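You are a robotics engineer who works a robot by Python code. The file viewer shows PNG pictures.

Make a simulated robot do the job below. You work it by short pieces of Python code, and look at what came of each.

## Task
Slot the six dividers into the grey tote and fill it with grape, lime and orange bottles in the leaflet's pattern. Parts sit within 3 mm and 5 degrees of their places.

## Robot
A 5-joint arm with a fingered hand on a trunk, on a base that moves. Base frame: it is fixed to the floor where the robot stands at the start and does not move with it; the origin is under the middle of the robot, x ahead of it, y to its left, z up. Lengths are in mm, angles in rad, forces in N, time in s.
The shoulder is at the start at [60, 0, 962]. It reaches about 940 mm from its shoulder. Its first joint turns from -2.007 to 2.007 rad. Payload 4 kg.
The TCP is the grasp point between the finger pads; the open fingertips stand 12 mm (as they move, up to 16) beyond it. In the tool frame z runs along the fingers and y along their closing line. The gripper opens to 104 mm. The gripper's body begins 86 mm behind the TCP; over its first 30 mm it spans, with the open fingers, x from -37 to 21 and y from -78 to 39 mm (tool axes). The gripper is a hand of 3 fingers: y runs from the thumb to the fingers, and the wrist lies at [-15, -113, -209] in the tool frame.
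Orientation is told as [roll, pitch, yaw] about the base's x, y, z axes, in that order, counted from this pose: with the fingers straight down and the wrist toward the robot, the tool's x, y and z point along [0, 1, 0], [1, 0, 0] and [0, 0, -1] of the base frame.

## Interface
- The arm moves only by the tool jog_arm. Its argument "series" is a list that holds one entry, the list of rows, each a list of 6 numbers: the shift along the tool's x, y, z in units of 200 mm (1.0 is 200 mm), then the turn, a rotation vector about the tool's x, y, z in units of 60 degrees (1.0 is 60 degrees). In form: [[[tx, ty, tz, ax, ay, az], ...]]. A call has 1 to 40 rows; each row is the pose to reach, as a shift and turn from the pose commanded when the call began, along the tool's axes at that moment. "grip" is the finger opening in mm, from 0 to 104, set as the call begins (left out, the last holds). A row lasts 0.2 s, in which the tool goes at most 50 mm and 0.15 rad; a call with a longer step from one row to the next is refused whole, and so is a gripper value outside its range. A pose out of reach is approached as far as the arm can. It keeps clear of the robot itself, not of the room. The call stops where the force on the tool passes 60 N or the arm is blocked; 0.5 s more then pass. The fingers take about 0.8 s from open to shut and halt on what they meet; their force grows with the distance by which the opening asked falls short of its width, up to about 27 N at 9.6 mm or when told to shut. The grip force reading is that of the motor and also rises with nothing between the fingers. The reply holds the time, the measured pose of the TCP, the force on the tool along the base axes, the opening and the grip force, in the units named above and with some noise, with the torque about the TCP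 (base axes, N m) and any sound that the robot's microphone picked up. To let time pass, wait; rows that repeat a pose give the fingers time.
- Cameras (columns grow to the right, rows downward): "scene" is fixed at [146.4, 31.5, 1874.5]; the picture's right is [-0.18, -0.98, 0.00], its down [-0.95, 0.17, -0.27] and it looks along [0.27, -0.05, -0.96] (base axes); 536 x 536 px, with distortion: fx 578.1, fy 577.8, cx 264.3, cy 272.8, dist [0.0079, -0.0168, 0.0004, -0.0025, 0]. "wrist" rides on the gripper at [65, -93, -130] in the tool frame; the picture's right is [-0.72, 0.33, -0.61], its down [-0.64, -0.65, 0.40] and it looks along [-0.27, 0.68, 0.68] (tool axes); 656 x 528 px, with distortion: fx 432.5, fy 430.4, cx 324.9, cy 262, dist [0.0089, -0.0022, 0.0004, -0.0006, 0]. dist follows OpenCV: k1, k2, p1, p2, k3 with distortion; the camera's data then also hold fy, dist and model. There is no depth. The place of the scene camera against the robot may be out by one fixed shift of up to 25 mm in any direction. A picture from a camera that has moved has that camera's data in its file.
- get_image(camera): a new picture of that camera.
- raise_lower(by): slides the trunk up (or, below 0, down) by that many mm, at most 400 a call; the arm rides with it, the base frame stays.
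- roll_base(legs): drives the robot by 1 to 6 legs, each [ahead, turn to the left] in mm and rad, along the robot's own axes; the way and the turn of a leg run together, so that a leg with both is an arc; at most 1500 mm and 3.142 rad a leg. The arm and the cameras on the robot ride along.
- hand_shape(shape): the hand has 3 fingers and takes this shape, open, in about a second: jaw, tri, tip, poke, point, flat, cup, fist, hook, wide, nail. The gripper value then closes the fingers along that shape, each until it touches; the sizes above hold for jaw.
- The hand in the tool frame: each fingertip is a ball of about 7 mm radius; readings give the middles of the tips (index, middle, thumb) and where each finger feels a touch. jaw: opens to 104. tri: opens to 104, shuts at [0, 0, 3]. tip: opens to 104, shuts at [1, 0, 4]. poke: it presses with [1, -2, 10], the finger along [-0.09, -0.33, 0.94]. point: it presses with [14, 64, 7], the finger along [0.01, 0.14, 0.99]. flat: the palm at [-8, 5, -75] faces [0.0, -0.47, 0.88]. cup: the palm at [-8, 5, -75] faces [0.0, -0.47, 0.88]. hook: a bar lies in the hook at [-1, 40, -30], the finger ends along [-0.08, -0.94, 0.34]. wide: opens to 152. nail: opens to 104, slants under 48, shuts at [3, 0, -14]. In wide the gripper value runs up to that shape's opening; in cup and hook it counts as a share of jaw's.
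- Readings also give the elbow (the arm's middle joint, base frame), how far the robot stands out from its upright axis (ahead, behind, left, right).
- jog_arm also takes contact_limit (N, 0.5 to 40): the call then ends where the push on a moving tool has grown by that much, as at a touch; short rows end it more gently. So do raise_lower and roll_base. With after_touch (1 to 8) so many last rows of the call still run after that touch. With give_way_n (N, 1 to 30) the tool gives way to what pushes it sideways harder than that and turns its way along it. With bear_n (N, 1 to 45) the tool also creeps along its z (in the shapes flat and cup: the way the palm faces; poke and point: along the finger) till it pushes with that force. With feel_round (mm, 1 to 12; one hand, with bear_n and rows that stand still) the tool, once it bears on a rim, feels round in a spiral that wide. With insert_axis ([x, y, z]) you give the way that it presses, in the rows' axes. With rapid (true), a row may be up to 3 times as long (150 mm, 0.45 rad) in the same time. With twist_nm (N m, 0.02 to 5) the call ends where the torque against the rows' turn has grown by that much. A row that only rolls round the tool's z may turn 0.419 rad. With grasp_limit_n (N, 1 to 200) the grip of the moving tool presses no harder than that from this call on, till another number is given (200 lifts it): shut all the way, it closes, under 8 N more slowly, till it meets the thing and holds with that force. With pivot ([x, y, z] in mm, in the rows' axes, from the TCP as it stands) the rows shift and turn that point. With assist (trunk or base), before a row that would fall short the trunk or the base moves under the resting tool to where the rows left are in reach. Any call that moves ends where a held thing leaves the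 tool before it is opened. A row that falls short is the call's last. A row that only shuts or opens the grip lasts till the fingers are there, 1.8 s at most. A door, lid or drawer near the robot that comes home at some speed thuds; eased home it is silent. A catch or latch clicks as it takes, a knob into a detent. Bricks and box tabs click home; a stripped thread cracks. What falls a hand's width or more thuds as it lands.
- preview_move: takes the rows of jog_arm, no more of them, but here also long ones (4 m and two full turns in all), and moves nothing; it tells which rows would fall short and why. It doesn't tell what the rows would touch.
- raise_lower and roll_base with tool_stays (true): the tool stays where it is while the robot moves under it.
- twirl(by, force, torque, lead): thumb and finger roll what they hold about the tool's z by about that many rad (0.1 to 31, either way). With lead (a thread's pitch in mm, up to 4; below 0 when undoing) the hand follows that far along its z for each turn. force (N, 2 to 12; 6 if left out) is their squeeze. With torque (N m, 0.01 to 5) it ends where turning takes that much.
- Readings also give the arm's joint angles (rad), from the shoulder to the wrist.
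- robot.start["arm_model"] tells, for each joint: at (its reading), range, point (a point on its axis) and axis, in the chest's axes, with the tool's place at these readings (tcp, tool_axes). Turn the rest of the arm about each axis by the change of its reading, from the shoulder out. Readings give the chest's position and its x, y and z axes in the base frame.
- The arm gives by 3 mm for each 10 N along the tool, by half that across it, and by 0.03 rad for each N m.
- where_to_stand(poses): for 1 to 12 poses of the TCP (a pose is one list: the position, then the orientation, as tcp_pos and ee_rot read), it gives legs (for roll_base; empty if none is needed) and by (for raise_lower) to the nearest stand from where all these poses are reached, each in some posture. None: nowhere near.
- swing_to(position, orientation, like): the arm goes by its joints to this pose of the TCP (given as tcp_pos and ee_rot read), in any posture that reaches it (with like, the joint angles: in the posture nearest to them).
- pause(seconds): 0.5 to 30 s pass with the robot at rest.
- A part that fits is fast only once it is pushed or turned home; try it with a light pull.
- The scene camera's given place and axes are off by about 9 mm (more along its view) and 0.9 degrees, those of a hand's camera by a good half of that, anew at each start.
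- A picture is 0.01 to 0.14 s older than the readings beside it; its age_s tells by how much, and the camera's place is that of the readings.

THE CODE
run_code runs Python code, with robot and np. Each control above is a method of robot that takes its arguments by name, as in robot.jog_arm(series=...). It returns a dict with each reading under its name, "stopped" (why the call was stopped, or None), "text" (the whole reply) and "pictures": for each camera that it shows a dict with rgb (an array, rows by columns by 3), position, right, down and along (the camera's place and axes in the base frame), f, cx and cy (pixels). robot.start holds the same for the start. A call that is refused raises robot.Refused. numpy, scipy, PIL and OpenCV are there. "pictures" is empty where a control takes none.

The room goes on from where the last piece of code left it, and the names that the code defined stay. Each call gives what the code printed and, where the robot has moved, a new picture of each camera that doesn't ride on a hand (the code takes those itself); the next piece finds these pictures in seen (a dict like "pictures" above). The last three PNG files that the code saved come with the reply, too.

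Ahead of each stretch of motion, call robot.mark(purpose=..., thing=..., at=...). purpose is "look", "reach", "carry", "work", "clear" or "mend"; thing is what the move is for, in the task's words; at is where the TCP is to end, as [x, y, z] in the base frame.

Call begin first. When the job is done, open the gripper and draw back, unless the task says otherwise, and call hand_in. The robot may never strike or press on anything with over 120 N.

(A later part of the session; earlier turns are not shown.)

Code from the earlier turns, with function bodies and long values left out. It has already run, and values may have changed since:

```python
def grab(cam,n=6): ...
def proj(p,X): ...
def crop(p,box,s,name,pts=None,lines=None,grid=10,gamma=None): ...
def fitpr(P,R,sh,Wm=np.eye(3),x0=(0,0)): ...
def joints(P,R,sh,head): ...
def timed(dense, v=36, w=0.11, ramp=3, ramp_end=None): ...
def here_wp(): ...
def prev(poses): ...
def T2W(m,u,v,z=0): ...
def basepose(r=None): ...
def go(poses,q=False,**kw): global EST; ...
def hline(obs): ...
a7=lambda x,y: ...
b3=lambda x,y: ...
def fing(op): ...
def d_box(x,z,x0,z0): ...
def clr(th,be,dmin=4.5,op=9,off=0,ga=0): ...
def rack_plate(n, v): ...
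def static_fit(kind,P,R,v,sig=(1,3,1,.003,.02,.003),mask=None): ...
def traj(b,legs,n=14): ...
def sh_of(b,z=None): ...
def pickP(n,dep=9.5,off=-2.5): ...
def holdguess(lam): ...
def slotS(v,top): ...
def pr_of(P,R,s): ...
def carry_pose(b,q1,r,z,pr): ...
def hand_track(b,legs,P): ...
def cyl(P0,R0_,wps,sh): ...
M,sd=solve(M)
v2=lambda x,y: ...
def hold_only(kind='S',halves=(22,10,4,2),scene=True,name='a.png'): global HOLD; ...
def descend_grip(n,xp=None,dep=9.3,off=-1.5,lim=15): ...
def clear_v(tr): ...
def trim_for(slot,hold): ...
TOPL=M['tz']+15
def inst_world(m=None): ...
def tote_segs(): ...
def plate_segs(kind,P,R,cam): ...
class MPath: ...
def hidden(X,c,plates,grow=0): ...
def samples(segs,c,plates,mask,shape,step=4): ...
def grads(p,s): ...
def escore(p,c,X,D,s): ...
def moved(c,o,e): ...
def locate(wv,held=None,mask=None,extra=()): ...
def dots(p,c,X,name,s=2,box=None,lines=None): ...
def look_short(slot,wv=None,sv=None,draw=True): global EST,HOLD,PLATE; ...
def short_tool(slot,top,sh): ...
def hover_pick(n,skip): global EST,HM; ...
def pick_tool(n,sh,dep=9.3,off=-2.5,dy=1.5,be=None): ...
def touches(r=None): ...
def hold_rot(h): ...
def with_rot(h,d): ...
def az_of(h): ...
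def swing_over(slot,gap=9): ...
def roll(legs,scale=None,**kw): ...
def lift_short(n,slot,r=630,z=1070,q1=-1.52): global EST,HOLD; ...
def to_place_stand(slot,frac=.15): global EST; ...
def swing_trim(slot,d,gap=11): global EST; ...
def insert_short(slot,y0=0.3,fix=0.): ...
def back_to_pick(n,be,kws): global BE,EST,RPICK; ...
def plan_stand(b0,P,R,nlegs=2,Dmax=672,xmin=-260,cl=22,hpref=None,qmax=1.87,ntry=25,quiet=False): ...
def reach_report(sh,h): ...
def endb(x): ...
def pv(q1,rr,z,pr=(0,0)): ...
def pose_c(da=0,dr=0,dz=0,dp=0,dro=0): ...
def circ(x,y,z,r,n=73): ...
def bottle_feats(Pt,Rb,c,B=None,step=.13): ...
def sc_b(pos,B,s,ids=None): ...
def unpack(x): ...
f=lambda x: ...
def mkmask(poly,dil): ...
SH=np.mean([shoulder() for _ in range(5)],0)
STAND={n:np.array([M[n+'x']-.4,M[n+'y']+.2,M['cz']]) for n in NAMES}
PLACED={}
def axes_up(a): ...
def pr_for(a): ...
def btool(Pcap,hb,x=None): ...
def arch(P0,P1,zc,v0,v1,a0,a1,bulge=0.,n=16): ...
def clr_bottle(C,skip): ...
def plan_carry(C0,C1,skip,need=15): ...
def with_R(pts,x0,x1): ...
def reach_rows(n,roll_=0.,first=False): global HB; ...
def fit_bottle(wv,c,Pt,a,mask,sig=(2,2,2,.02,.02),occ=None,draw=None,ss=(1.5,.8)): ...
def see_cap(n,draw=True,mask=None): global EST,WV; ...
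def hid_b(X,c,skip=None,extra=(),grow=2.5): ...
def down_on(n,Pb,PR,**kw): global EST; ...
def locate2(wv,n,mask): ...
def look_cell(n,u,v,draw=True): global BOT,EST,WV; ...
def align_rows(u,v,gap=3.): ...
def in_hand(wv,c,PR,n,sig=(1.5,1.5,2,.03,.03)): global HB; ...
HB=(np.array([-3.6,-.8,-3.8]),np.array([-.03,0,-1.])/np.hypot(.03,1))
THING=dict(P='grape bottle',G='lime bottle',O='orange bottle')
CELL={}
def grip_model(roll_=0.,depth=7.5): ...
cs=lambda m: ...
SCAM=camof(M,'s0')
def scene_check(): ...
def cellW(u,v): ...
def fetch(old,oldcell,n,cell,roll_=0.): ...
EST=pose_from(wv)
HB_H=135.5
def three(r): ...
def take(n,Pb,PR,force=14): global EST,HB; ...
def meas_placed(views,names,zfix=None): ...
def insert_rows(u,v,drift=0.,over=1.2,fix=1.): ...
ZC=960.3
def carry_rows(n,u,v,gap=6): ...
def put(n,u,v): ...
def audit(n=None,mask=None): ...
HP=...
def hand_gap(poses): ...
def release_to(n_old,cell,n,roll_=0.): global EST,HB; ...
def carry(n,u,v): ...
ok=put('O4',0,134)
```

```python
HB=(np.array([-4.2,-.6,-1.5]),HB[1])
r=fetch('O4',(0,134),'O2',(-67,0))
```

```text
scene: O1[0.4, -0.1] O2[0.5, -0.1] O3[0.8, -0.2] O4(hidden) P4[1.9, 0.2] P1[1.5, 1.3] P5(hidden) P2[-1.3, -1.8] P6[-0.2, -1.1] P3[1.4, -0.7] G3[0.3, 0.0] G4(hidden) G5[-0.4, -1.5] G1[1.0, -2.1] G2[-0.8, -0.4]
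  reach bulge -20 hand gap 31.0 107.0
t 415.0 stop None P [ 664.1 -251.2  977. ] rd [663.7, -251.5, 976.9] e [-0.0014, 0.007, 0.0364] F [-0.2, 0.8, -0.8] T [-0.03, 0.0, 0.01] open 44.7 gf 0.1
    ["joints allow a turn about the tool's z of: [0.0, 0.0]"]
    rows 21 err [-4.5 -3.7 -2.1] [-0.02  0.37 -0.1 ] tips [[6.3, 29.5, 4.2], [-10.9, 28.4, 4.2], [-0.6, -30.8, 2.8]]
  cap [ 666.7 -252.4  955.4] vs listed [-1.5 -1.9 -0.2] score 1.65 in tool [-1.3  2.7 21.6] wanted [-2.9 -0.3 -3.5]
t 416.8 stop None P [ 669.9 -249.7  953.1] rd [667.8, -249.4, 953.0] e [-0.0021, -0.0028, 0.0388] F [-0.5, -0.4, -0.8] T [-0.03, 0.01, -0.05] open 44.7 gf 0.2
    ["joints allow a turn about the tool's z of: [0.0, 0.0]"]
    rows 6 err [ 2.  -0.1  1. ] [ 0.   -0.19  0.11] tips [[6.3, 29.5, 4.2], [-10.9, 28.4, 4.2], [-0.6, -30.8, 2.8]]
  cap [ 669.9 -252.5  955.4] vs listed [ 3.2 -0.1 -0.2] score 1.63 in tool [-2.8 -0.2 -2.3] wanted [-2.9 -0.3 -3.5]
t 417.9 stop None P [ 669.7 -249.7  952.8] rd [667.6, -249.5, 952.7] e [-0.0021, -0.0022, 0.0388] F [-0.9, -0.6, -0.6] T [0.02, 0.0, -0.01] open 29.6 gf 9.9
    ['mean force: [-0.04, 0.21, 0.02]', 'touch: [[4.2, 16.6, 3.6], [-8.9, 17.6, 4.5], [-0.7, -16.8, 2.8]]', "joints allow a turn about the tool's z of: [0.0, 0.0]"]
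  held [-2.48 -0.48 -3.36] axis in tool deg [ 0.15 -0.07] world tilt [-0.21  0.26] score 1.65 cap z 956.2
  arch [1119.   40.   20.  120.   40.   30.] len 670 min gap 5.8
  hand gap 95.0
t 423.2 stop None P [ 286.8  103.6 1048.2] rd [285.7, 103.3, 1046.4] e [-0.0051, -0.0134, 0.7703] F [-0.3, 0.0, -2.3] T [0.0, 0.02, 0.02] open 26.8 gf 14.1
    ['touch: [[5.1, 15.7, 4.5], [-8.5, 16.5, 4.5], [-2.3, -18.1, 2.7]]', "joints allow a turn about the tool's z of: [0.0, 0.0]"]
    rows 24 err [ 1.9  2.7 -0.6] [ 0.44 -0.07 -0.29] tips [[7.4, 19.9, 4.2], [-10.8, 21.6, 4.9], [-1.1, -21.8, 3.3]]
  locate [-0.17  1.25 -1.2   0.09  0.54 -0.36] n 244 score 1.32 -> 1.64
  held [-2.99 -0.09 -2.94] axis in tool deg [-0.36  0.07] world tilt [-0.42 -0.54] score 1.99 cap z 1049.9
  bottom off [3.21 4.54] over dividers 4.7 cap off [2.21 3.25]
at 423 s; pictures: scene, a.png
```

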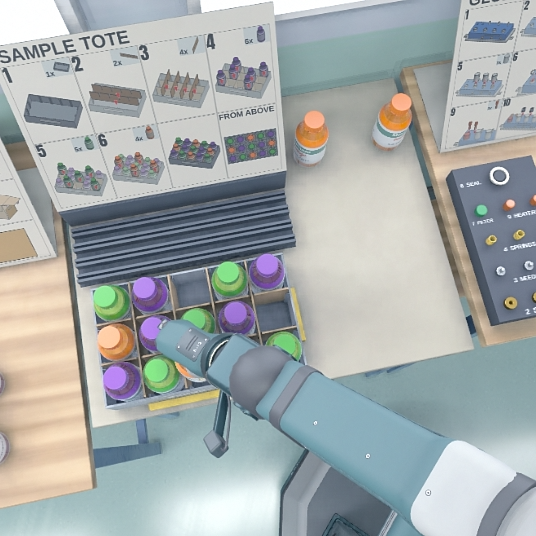

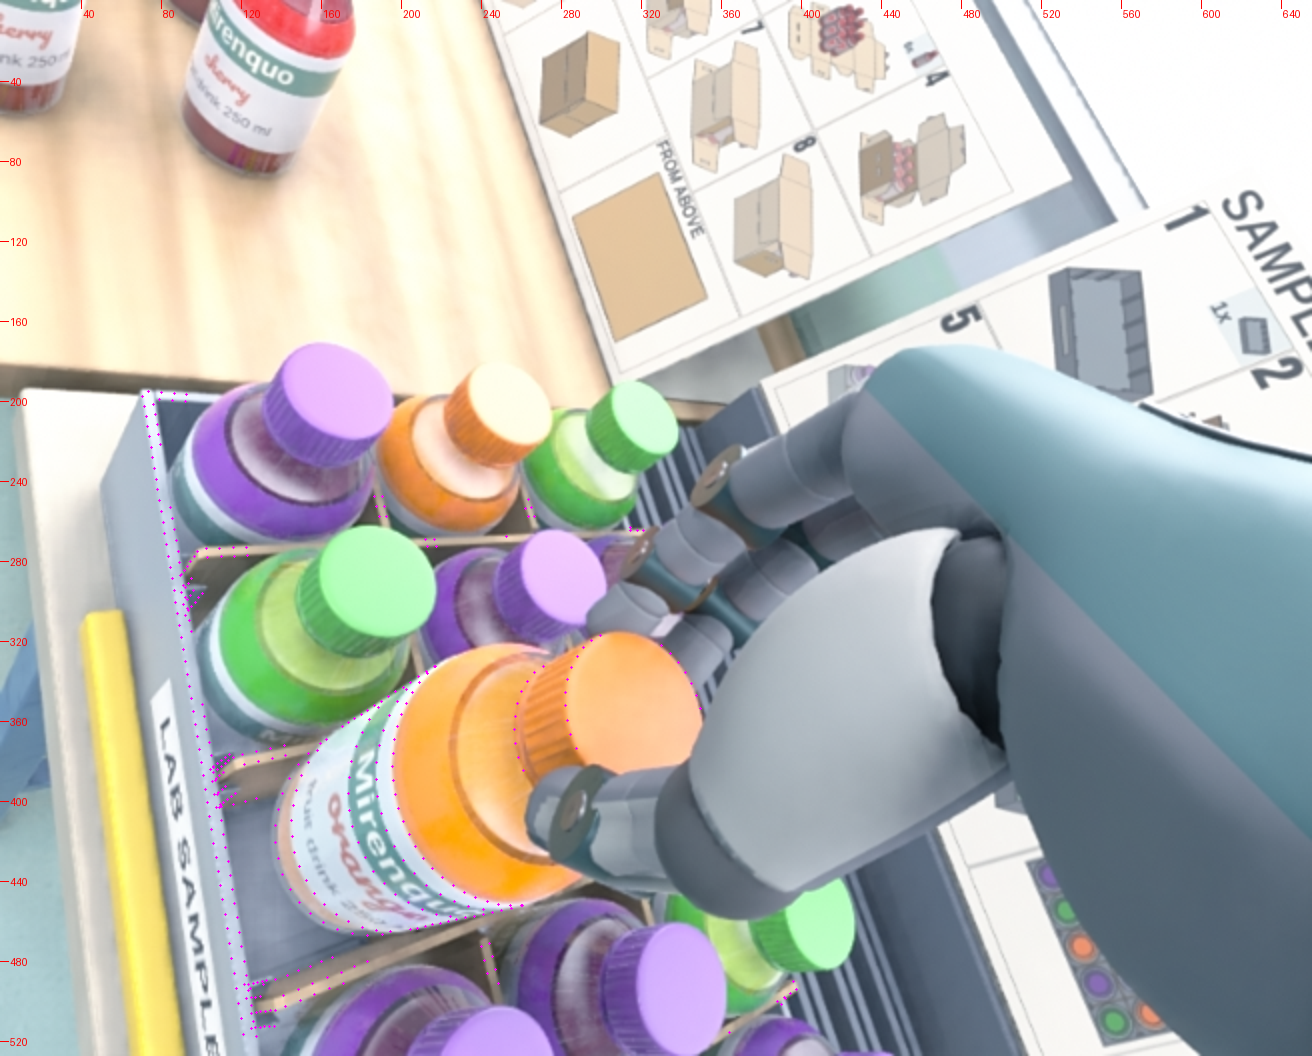

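```python
ok=put('O2',-67,0)
for ro in(0,.2,.25,-.25):
    hb=grip_model(ro); P,R,x=btool(np.r_[cellW(0,-134),ZC],hb); P2,R2,_=btool(STAND['O3'],hb)
    print(ro,x,'closing line az',np.degrees(np.arctan2(R[1,1],R[0,1])).round(1),'side tilt',np.degrees(np.arcsin(R[2,0])).round(1),'D at pick',joints(P2,R2,SH,basepose()[2])['D'],'gap',hand_gap([(P2,R2)]))
```

```text
t 423.9 stop None P [ 283.1   99.5 1046. ] rd [282.7, 99.8, 1046.0] e [-0.0078, -0.0014, 0.7731] F [-0.3, 0.7, -3.0] T [-0.02, -0.01, 0.01] open 27.4 gf 13.8
    ['touch: [[3.8, 15.5, 3.4], [-9.4, 17.3, 4.0], [-0.9, -16.6, 2.4]]', "joints allow a turn about the tool's z of: [0.0, 0.0]"]
    rows 1 err [-1.4 -1.9  0.7] [-0.06 -0.06  0.03] tips [[6.4, 19.9, 3.8], [-10.8, 21.6, 4.9], [0.1, -21.9, 3.1]]
  locate [ 0.76  1.7  -0.92  0.36 -0.59 -0.04] n 236 score 1.3 -> 1.61
  held [-3.07 -0.11 -3.02] axis in tool deg [-0.52  0.04] world tilt [-0.01 -0.1 ] score 2.0 cap z 1048.2
  bottom off [-0.39 -0.2 ] over dividers 2.9 cap off [-0.42 -0.44]
t 428.1 stop None P [284.5 100.8 958.4] rd [282.1, 99.1, 957.9] e [-0.008, -0.0023, 0.7733] F [-0.4, 0.1, 2.5] T [0.0, -0.04, 0.0] open 28.4 gf 14.1
    ['touch: [[5.5, 16.1, 4.2], [-9.3, 16.9, 4.4], [0.2, -17.3, 2.5]]', "joints allow a turn about the tool's z of: [0.0, 0.0]"]
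    rows 20 err [-0.7 -1.4  2.1] [ 0.08 -0.   -0.19] tips [[6.4, 19.9, 3.8], [-10.7, 21.0, 3.4], [1.3, -21.7, 2.6]]
  locate [-0.68  0.51 -1.1  -0.78  0.12  0.11] n 193 score 1.06 -> 1.67
  held [-2.83 -0.   -3.2 ] axis in tool deg [-0.26  0.31] world tilt [-0.    0.31] score 1.8 cap z 960.6
  bottom off [-0.53 -0.84] over dividers -84.7 cap off [-0.54 -0.1 ]
  seated
0 [0. 0.] closing line az 27.9 side tilt 0.0 D at pick 667 gap [58.54]
0.2 [-0.01  0.2 ] closing line az 18.0 side tilt 7.0 D at pick 662 gap [39.77]
0.25 [-0.02  0.25] closing line az 15.5 side tilt 8.7 D at pick 660 gap [35.4]
-0.25 [-0.02 -0.25] closing line az 40.3 side tilt -8.7 D at pick 665 gap [76.14]
at 428 s; pictures: scene, a.png
```

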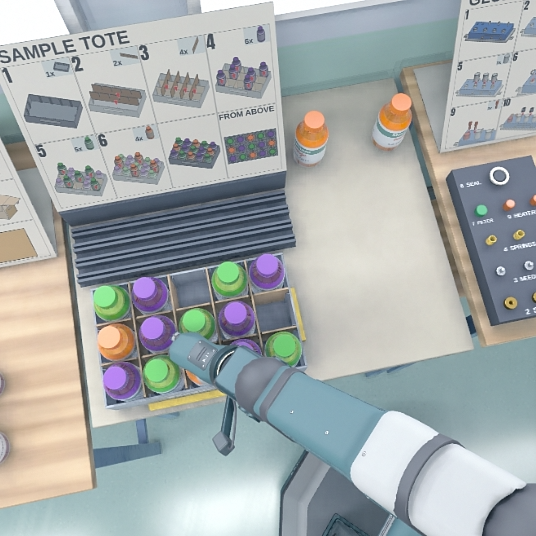

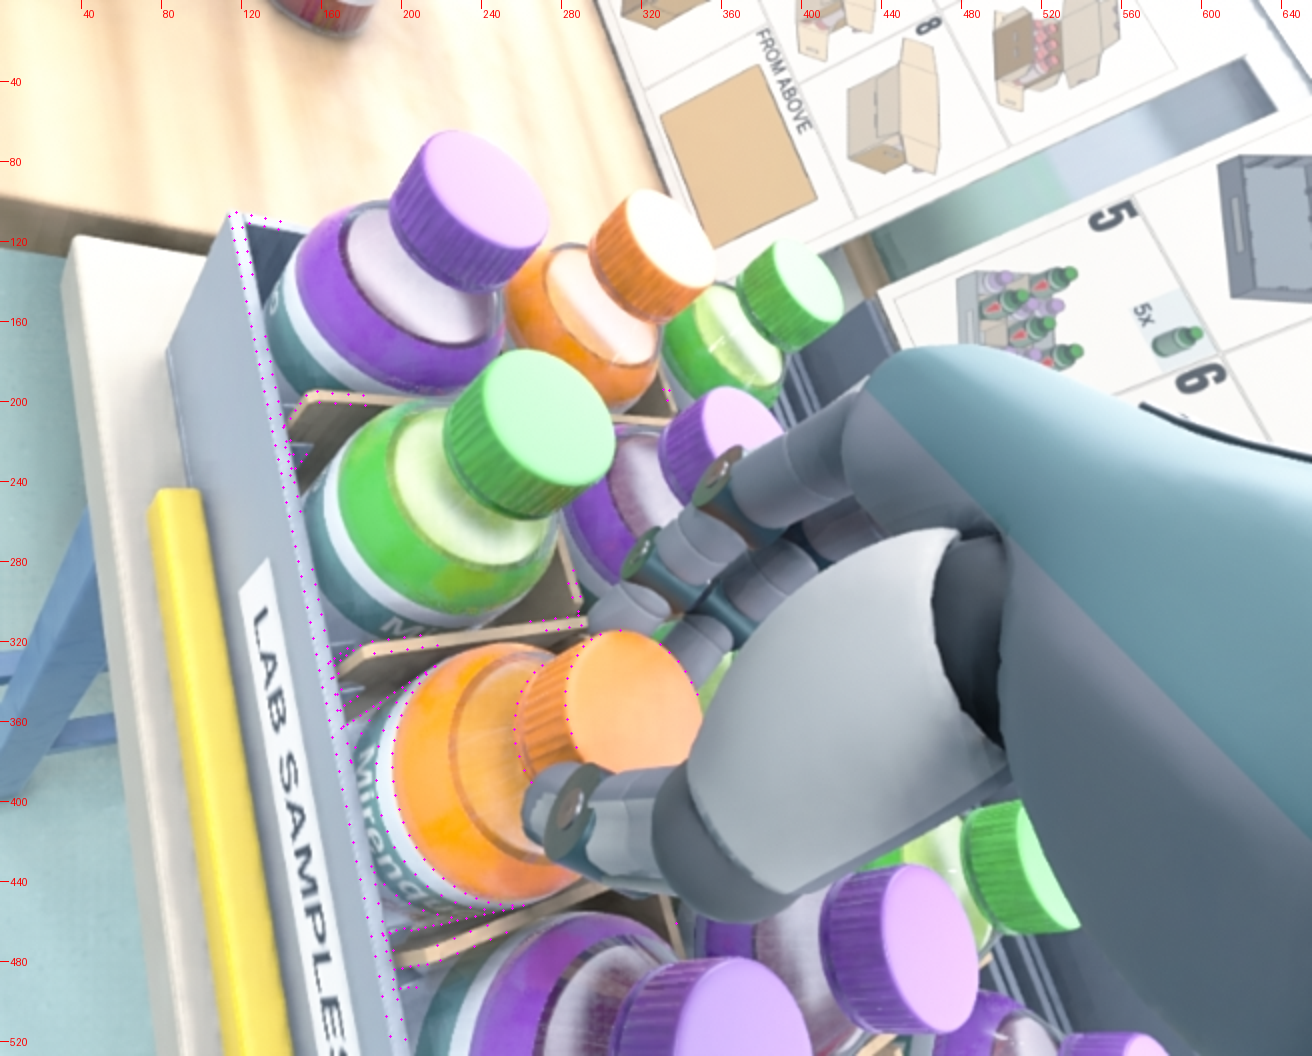

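```python
grip_model.__defaults__=(0.,8.3)
r=fetch('O2',(-67,0),'O3',(0,-134),roll_=-.2)
```

```text
scene: O1[0.4, -0.0] O2(hidden) O3[0.8, -0.2] P4[1.6, -1.3] P1[1.5, 1.3] P5[-0.0, -1.9] P2[-1.3, -1.7] P6(hidden) P3[1.5, -0.7] G3[0.3, 0.0] G4[0.5, 1.8] G5[-0.4, -1.3] G1[1.0, -2.1] G2[-0.8, -0.5] O4[-0.4, -0.0]
  reach bulge 0 hand gap 75.0 75.0
t 433.4 stop None P [ 669.5 -330.8  980.3] rd [670.2, -330.8, 980.0] e [-0.1246, 0.0004, 0.1032] F [-0.6, -0.2, 0.6] T [0.0, -0.01, 0.0] open 43.7 gf 0.2
    ["joints allow a turn about the tool's z of: [0.0, 0.0]"]
    rows 20 err [-2.2 -2.5  2.2] [-0.08  0.    0.01] tips [[5.9, 29.5, 4.3], [-11.3, 29.9, 3.7], [0.8, -30.3, 2.4]]
  cap [ 672.5 -333.5  955.8] vs listed [ 0.5 -1.9  0.2] score 1.73 in tool [ 0.   2.7 24.8] wanted [-3.9 -0.3 -4.2]
t 435.0 stop None P [ 673.5 -330.1  950. ] rd [671.8, -329.5, 950.8] e [-0.124, 0.0028, 0.1047] F [-0.3, -0.3, 0.0] T [-0.01, -0.02, 0.02] open 43.7 gf 0.0
    ["joints allow a turn about the tool's z of: [0.0, 0.0]"]
    rows 6 err [ 0.2  0.3 -0.6] [-0.08  0.13  0.19] tips [[5.9, 29.5, 4.3], [-11.3, 29.9, 3.7], [0.8, -30.3, 2.4]]
  cap [ 672.8 -333.5  954.4] vs listed [ 0.3 -0.  -1.2] score 1.7 in tool [-3.8 -1.1 -3.9] wanted [-3.9 -0.3 -4.2]
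t 436.1 stop None P [ 673.6 -330.   950.2] rd [671.8, -329.3, 951.0] e [-0.1241, 0.0022, 0.1048] F [0.8, 1.3, -0.5] T [0.01, -0.03, -0.01] open 28.1 gf 13.9
    ['mean force: [0.27, 0.22, 0.39]', 'touch: [[5.6, 14.1, 4.7], [-9.1, 15.1, 4.2], [-0.1, -19.2, 3.3]]', "joints allow a turn about the tool's z of: [0.0, 0.0]"]
  held [-3.97 -2.23 -4.16] axis in tool deg [-6.91 -0.42] world tilt [-0.31  0.15] score 1.72 cap z 954.9
  arch [1113.   15.    3.  120.   25.    0.] len 574 min gap 5.7
  hand gap 73.0
t 440.8 stop None P [ 353.6  -30.2 1046.9] rd [351.5, -31.1, 1046.7] e [-0.1309, -0.0036, 0.675] F [-0.7, 0.3, -2.6] T [0.03, -0.01, -0.02] open 26.6 gf 15.1
    ['touch: [[5.4, 14.3, 3.5], [-9.7, 15.3, 4.1], [-0.7, -18.1, 3.2]]', "joints allow a turn about the tool's z of: [0.0, 0.0]"]
    rows 21 err [0.2 0.6 0.2] [ 0.18  0.03 -0.14] tips [[7.1, 17.4, 3.8], [-10.7, 19.8, 3.5], [0.5, -23.9, 3.0]]
  locate [-0.45  1.35 -0.26 -0.57 -0.39 -0.07] n 280 score 1.4 -> 1.71
  held [-4.51 -1.83 -4.01] axis in tool deg [-7.4   0.36] world tilt [0.05 0.19] score 1.87 cap z 1051.2
  bottom off [0.48 1.24] over dividers 6.0 cap off [0.61 1.7 ]
at 441 s; pictures: scene, a.png
```

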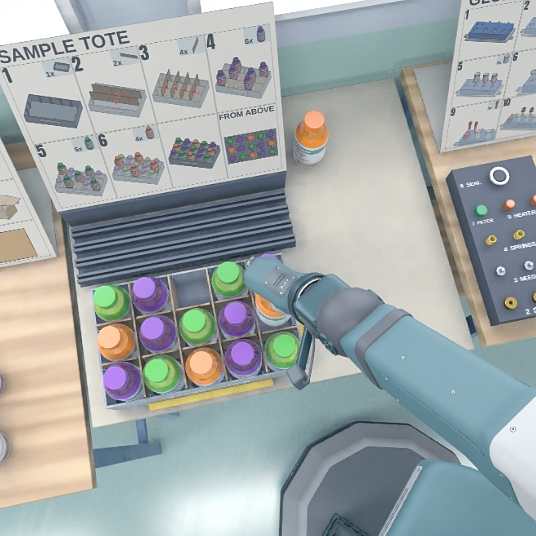

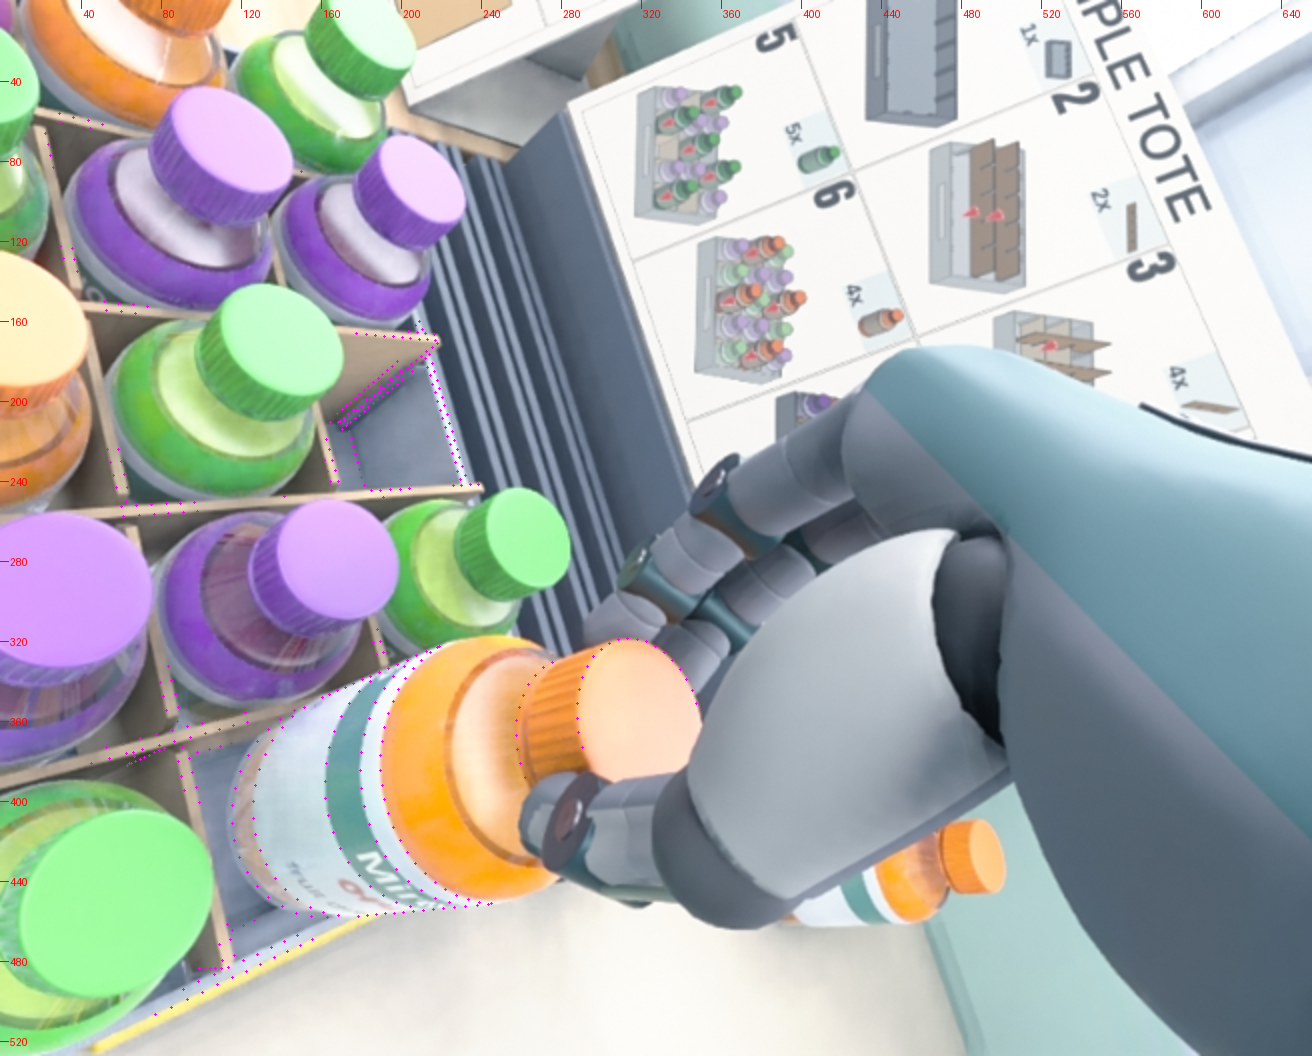

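```python
ok=put('O3',0,-134)
x0=fitpr(*EST,SH,x0=here_wp()[1:])[0]
sv_=dict(STAND); pl_=dict(PLACED); PLACED['O3']=np.r_[cellW(0,-134),ZC]; STAND.pop('O3')
for ro in(0,.1,.18):
    hb=grip_model(ro); P1,R1,x1=btool(STAND['O1'],hb); print('roll',ro,'gap at grasp',hand_gap([(P1,R1)]).round(),joints(P1,R1,SH,basepose()[2])['D'])
    print('  reach',[(bl,hand_gap(with_R(arch(EST[0],P1+[0,0,27],EST[0][2]+44,19,2,45,60,bl),x0,x1)).min().round()) for bl in(0,-20,-40,-60)])
C1=np.r_[cellW(67,0),TOPL+6+HB_H]
for bl in(0,30,60,90):
    for v0,a0 in((15,120),(40,120),(70,60)):
        C=arch(STAND['O1'],C1,1113,v0,35,a0,30,bl,n=24); g=clr_bottle(C,'O1')
        print(bl,v0,a0,'bottle',g[:-40].min().round(1),g[0].round(1),'hand',[hand_gap([btool(p,grip_model(ro))[:2] for p in C[::3]]).min().round() for ro in(0,.1)])
STAND=sv_; PLACED=pl_
```

```text
t 445.4 stop None P [353.2 -31.2 955.6] rd [352.2, -32.2, 955.5] e [-0.1316, -0.0052, 0.6747] F [0.0, 1.0, 0.9] T [0.01, -0.05, 0.03] open 26.6 gf 13.9
    ['touch: [[4.9, 14.1, 3.7], [-9.5, 15.2, 4.4], [-1.4, -18.9, 3.1]]', "joints allow a turn about the tool's z of: [0.0, 0.0]"]
    rows 21 err [ 0.5 -1.   1. ] [-0.14  0.01  0.15] tips [[7.1, 17.4, 3.8], [-10.7, 19.8, 3.5], [0.5, -23.9, 3.0]]
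  locate [ 0.08  1.54  0.07 -0.05 -0.02 -0.88] n 165 score 1.29 -> 1.76
  held [-5.11 -1.55 -3.72] axis in tool deg [-7.27 -0.14] world tilt [-0.5  -0.08] score 1.81 cap z 960.1
  bottom off [2.52 0.67] over dividers -85.2 cap off [1.34 0.49]
  seated
roll 0 gap at grasp [21.] 671
  reach [(0, np.float64(3.0)), (-20, np.float64(10.0)), (-40, np.float64(16.0)), (-60, np.float64(21.0))]
roll 0.1 gap at grasp [30.] 670
  reach [(0, np.float64(8.0)), (-20, np.float64(17.0)), (-40, np.float64(24.0)), (-60, np.float64(30.0))]
roll 0.18 gap at grasp [38.] 667
  reach [(0, np.float64(12.0)), (-20, np.float64(22.0)), (-40, np.float64(31.0)), (-60, np.float64(38.0))]
0 15 120 bottle -12.0 15.4 hand [np.float64(10.0), np.float64(15.0)]
0 40 120 bottle -12.0 15.4 hand [np.float64(11.0), np.float64(18.0)]
0 70 60 bottle -11.4 15.4 hand [np.float64(17.0), np.float64(24.0)]
30 15 120 bottle -9.2 15.4 hand [np.float64(14.0), np.float64(20.0)]
30 40 120 bottle -8.0 15.4 hand [np.float64(15.0), np.float64(22.0)]
30 70 60 bottle -2.6 15.4 hand [np.float64(18.0), np.float64(27.0)]
60 15 120 bottle 0.8 15.4 hand [np.float64(16.0), np.float64(26.0)]
60 40 120 bottle 1.8 15.4 hand [np.float64(16.0), np.float64(26.0)]
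60 70 60 bottle 5.5 15.4 hand [np.float64(19.0), np.float64(28.0)]
90 15 120 bottle 8.4 15.4 hand [np.float64(18.0), np.float64(28.0)]
90 40 120 bottle 8.6 15.4 hand [np.float64(18.0), np.float64(28.0)]
90 70 60 bottle 10.7 15.4 hand [np.float64(20.0), np.float64(29.0)]
at 445 s; pictures: scene, a.png
```

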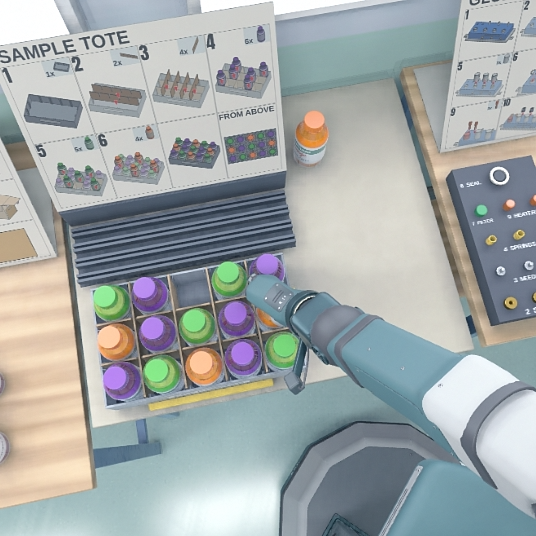

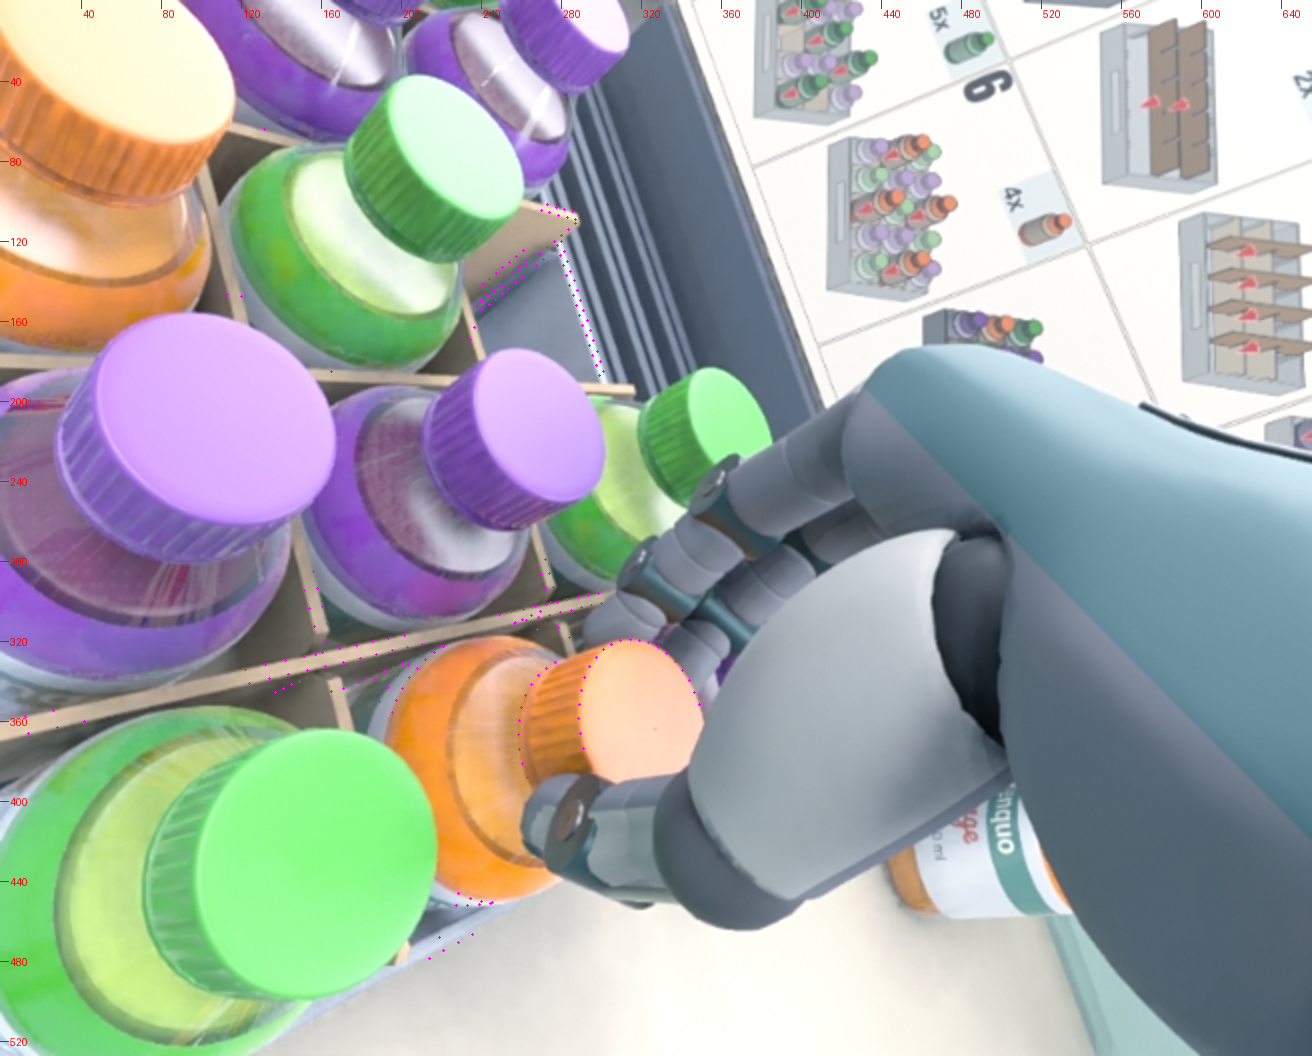

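```python
plan_carry0=plan_carry
def plan_carry(C0,C1,skip,need=15):
    if skip!='O1': return plan_carry0(C0,C1,skip,need)
    t=np.linspace(0,1,200)[:,None]; A,B,Cc,D=C0[:2],np.array([520.,-182]),np.array([440.,-90]),C1[:2]
    xy=(1-t)**3*A+3*t*(1-t)**2*B+3*t*t*(1-t)*Cc+t**3*D; s=np.r_[0,np.cumsum(np.linalg.norm(np.diff(xy,axis=0),axis=1))]
    prm=(1114,20,35,120,30,0); F=arch(np.array([0,0,C0[2]]),np.array([s[-1],0,C1[2]]),*prm,n=24)
    C=np.c_[np.interp(F[:,0],s,xy[:,0]),np.interp(F[:,0],s,xy[:,1]),F[:,2]]; g=clr_bottle(C,skip); print('  gaps',g[:-30].min().round(1),g[-30:].min().round(1)); assert g[:-30].min()>12
    return (np.linalg.norm(np.diff(C,axis=0),axis=1).sum(),prm,C)
sv_=dict(STAND); pl_=dict(PLACED); PLACED['O3']=np.r_[cellW(0,-134),ZC]; STAND.pop('O3')
bb=plan_carry(STAND['O1'],C1,'O1'); print(hand_gap([btool(p,grip_model(.12))[:2] for p in bb[2][::2]]).min()); STAND=sv_; PLACED=pl_
r=fetch('O3',(0,-134),'O1',(67,0),roll_=.12)
```

```text
gaps 13.7 6.0
32.478400703337485
  scene: O1[0.4, -0.0] O3(hidden) P4[1.6, -1.3] P1[1.5, 1.2] P5[-0.1, -1.9] P2[-1.3, -1.7] P6[-0.7, -0.8] P3[1.7, -0.9] G3[0.2, -0.0] G4[0.6, 1.7] G5[-0.5, -1.3] G1[1.1, -2.1] G2[-1.0, -0.1] O4[-0.4, -0.0] O2[-1.6, -1.6]
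  reach bulge -60 hand gap 32.0 32.0
t 449.4 stop None P [ 666.4 -170.   976.2] rd [666.7, -170.7, 975.9] e [0.073, 0.0009, 0.0373] F [-0.4, -0.3, -0.2] T [-0.01, 0.02, 0.02] open 43.8 gf 0.0
    ["joints allow a turn about the tool's z of: [0.0, 0.0]"]
    rows 15 err [-1.9 -2.5 -2.5] [ 0.06  0.08 -0.15] tips [[5.2, 29.5, 4.8], [-10.6, 30.5, 3.9], [-0.6, -30.8, 3.0]]
  cap [ 668.3 -171.1  955.4] vs listed [ 0.  -0.7 -0.2] score 1.57 in tool [-2.7  1.9 20.6] wanted [-2.3 -0.3 -4.3]
t 450.8 stop None P [ 670.8 -169.   952.4] rd [669.6, -170.9, 952.1] e [0.0725, -0.0008, 0.0382] F [-0.6, -0.2, -0.2] T [-0.03, 0.0, -0.01] open 43.8 gf 0.0
    ["joints allow a turn about the tool's z of: [0.0, 0.0]"]
    rows 5 err [ 1.7 -1.5  0.9] [ 0.02  0.01 -0.02] tips [[5.2, 29.5, 4.8], [-10.6, 30.5, 3.9], [-0.6, -30.8, 3.0]]
  cap [ 669.5 -170.4  955. ] vs listed [ 1.2  0.7 -0.6] score 1.59 in tool [-1.2 -1.3 -2.6] wanted [-2.3 -0.3 -4.3]
t 451.9 stop None P [ 670.8 -168.8  952.7] rd [669.7, -170.6, 952.2] e [0.0727, -0.001, 0.0383] F [0.9, -0.2, 1.1] T [-0.03, -0.04, 0.0] open 26.4 gf 10.0
    ['mean force: [0.12, 0.16, 0.3]', 'touch: [[4.6, 12.9, 5.0], [-8.8, 13.0, 4.1], [0.2, -20.8, 2.9]]', "joints allow a turn about the tool's z of: [0.0, 0.0]"]
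  held [-2.06 -2.57 -1.91] axis in tool deg [ 3.9  -0.22] world tilt [-0.27 -0.27] score 1.56 cap z 954.4
  gaps 13.3 5.8
  arch [1114   20   35  120   30    0] len 571 min gap 5.8
  hand gap 33.0
t 456.5 stop None P [ 419.8  101.8 1048.2] rd [418.9, 101.9, 1047.3] e [0.0577, -0.0045, 0.5395] F [1.1, -0.1, -2.4] T [0.01, -0.01, 0.03] open 25.6 gf 13.9
    ['touch: [[3.8, 14.1, 4.4], [-8.9, 13.8, 4.4], [0.6, -20.5, 2.9]]', "joints allow a turn about the tool's z of: [0.0, 0.0]"]
    rows 21 err [-1.5 -0.3 -1.7] [ 0.11  0.04 -0.06] tips [[6.3, 17.9, 3.6], [-10.8, 18.7, 4.2], [1.1, -25.2, 2.6]]
  locate [ 0.36  2.   -0.36  0.79 -0.29 -0.3 ] n 141 score 1.41 -> 1.74
  held [-2.44 -2.5  -2.74] axis in tool deg [2.51 0.26] world tilt [ 0.39 -0.73] score 1.96 cap z 1050.5
  bottom off [-2.16  2.45] over dividers 5.2 cap off [-1.23  0.73]
at 457 s; pictures: scene, a.png
```

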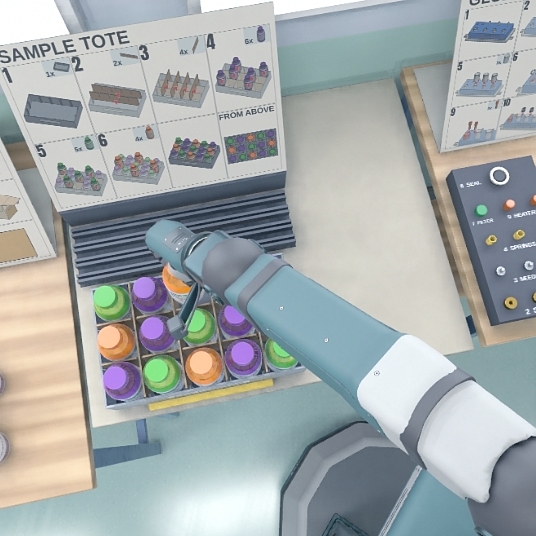

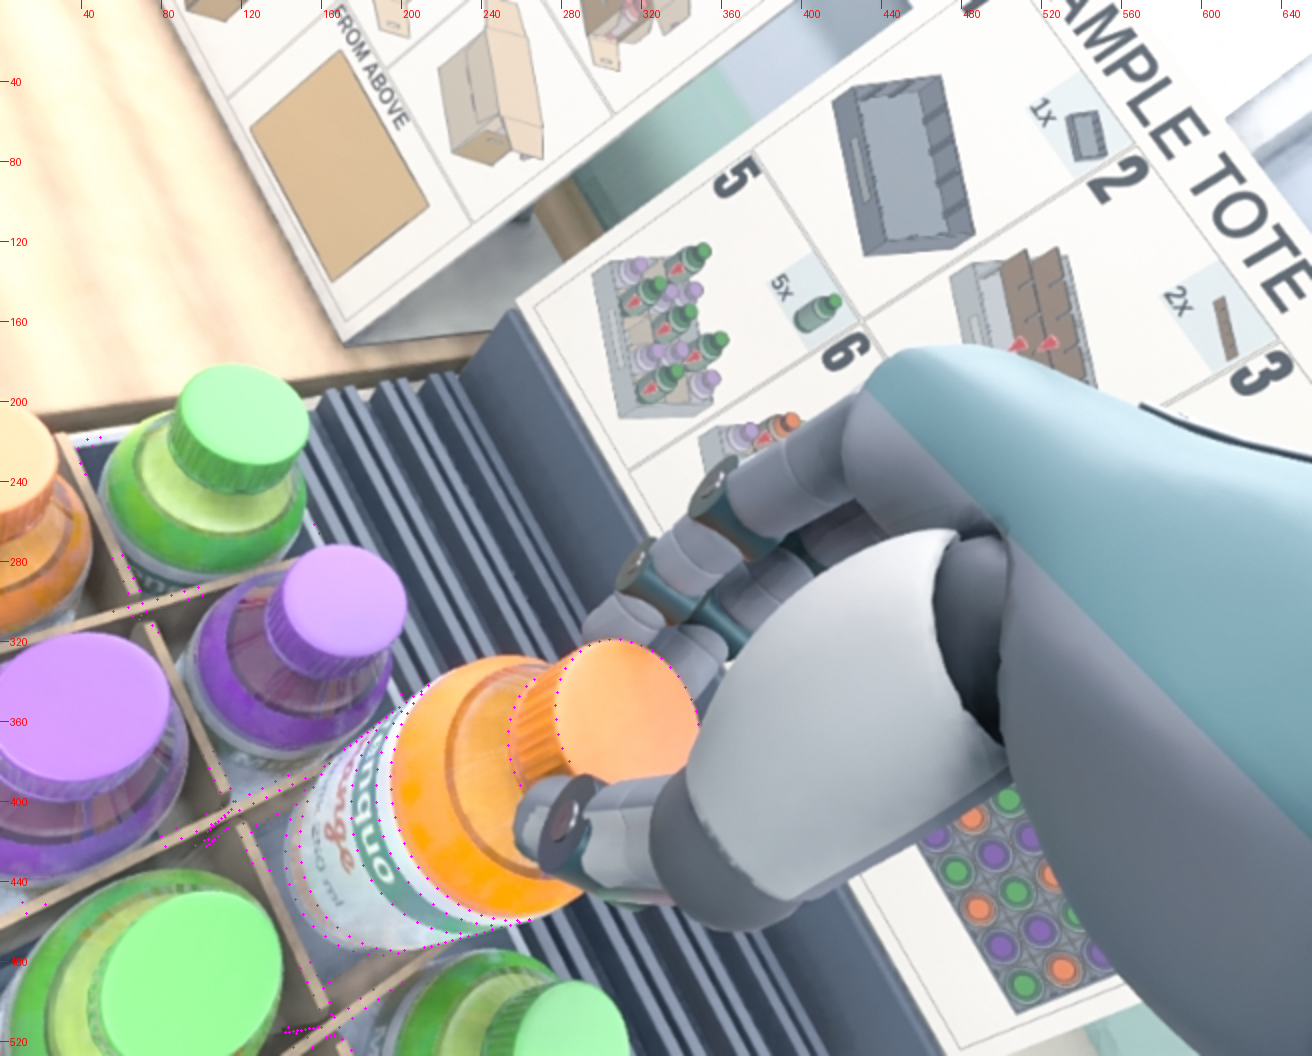

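```python
a0_,b0_=audit('O1')
ok=put('O1',67,0)
a1_,b1_=audit('O1')
```

```text
locate [ 0.32  2.01 -0.3   0.78 -0.45 -0.28] n 142 score 1.43 -> 1.76
wrist
  P1 (67, 67) off nominal [1.53 2.34] = 2.8 cap z 960.0 views [84]
  P5 (0, 67) off nominal [ 0.2  -1.09] = 1.11 cap z 960.0 views [55]
  G3 (67, 134) off nominal [-0.15 -0.34] = 0.37 cap z 960.1 views [84]
  G5 (0, 0) off nominal [-1.16 -0.51] = 1.26 cap z 960.6 views [51]
  G1 (67, -67) off nominal [ 0.48 -1.66] = 1.73 cap z 960.3 views [35]
  O4 (0, 134) off nominal [-0.53  1.21] = 1.32 cap z 960.3 views [26]
scene
  P4 (-67, 134) off nominal [ 1.45 -0.22] = 1.47 cap z 960.0 views [40]
  P1 (67, 67) off nominal [1.59 1.93] = 2.51 cap z 960.0 views [40]
  P5 (0, 67) off nominal [ 0.14 -1.83] = 1.83 cap z 960.0 views [40]
  P2 (0, -67) off nominal [-1.66 -1.42] = 2.18 cap z 960.3 views [40]
  P6 (-67, -67) off nominal [-0.69 -0.46] = 0.83 cap z 960.3 views [40]
  G3 (67, 134) off nominal [ 0.24 -0.27] = 0.36 cap z 960.3 views [40]
  G4 (-67, 67) off nominal [0.48 1.91] = 1.97 cap z 960.3 views [40]
  G5 (0, 0) off nominal [-1.12 -1.92] = 2.22 cap z 960.3 views [40]
  O4 (0, 134) off nominal [-0.49  0.47] = 0.68 cap z 960.3 views [40]
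  O2 (-67, 0) off nominal [-1.83 -1.51] = 2.37 cap z 960.3 views [40]
t 460.8 stop None P [422.  103.1 957.1] rd [422.1, 102.2, 959.3] e [0.0435, -0.0066, 0.5582] F [0.9, 0.0, -0.7] T [0.02, 0.01, 0.0] open 25.7 gf 13.6
    ['touch: [[4.3, 13.5, 4.2], [-8.4, 14.0, 3.9], [0.2, -19.9, 2.8]]', "joints allow a turn about the tool's z of: [0.0, 0.0]"]
    rows 20 err [ 1.1 -0.1  1.7] [ 0.13 -0.11 -0.04] tips [[6.3, 17.9, 3.6], [-10.8, 18.7, 4.2], [0.7, -25.2, 2.8]]
  locate [-0.67  0.61  0.92 -0.5   0.32 -0.97] n 102 score 1.48 -> 1.86
  held [-2.54 -2.65 -3.04] axis in tool deg [2.39 0.03] world tilt [-0.23 -0.24] score 1.72 cap z 960.9
  bottom off [0.48 1.07] over dividers -84.3 cap off [-0.05  0.5 ]
  seated
  locate [-0.68  0.6   0.91 -0.4   0.3  -0.97] n 101 score 1.48 -> 1.87
wrist
  P1 (67, 67) off nominal [1.25 2.71] = 2.99 cap z 960.3 views [78]
  P5 (0, 67) off nominal [ 0.14 -0.47] = 0.49 cap z 960.0 views [65]
  G3 (67, 134) off nominal [-0.83 -0.24] = 0.86 cap z 960.9 views [84]
  G5 (0, 0) off nominal [-1.35 -0.35] = 1.4 cap z 960.6 views [66]
  G1 (67, -67) off nominal [ 0.68 -1.36] = 1.52 cap z 960.3 views [41]
  O4 (0, 134) off nominal [-1.08  1.61] = 1.94 cap z 960.2 views [27]
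scene
  P4 (-67, 134) off nominal [ 1.44 -0.25] = 1.46 cap z 960.0 views [40]
  P1 (67, 67) off nominal [1.47 1.85] = 2.37 cap z 960.0 views [40]
  P5 (0, 67) off nominal [ 0.11 -1.79] = 1.79 cap z 960.0 views [40]
  P6 (-67, -67) off nominal [-0.52 -0.46] = 0.69 cap z 960.3 views [40]
  P3 (67, -134) off nominal [ 2.49 -1.83] = 3.09 cap z 960.3 views [40]
  G3 (67, 134) off nominal [0.52 0.22] = 0.56 cap z 960.4 views [40]
  G4 (-67, 67) off nominal [0.43 1.93] = 1.98 cap z 960.3 views [40]
  O4 (0, 134) off nominal [-0.48  0.45] = 0.66 cap z 960.3 views [40]
  O2 (-67, 0) off nominal [-1.85 -1.5 ] = 2.38 cap z 960.3 views [40]
at 461 s; pictures: scene, a.png
```

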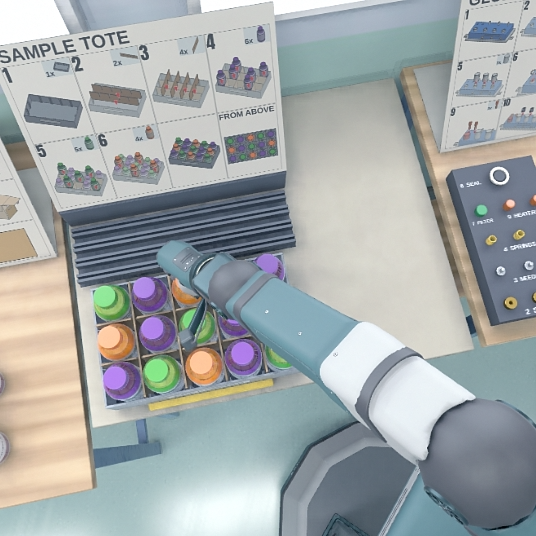

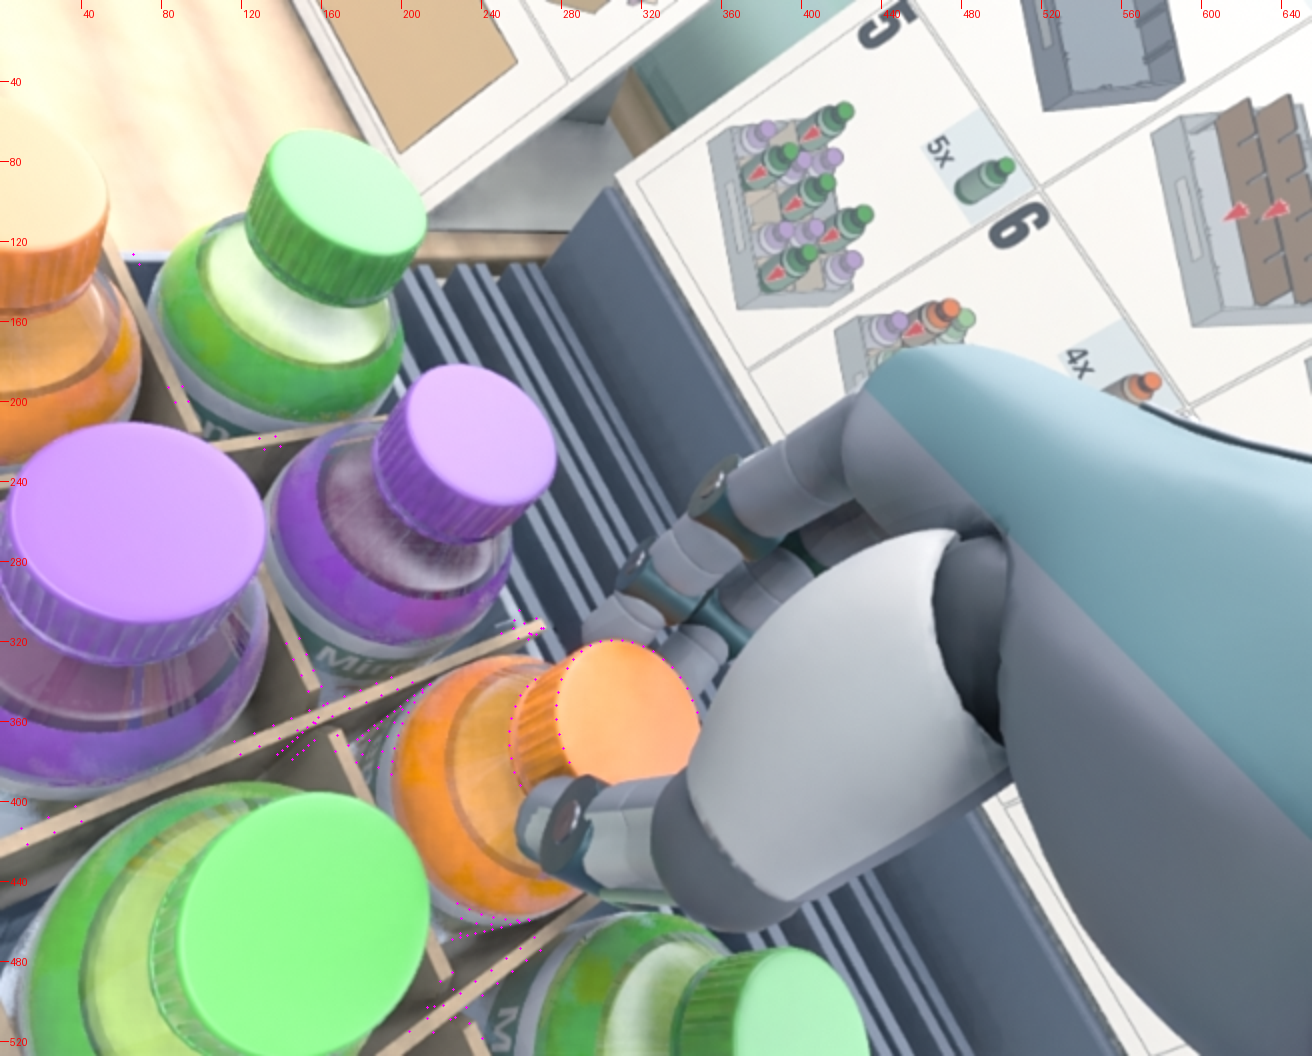

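```python
sv=grab('scene',10)
Ls=[proj(SCAM,circ(*T2W(M,u,v,0)[:2],ZC,17.67)) for u in(-67,0,67) for v in(-134,-67,0,67,134)]
crop(sv,(80,235,320,415),5.5,'a.png',lines=Ls,grid=20);
```

```text
at 461 s; pictures: a.png
```

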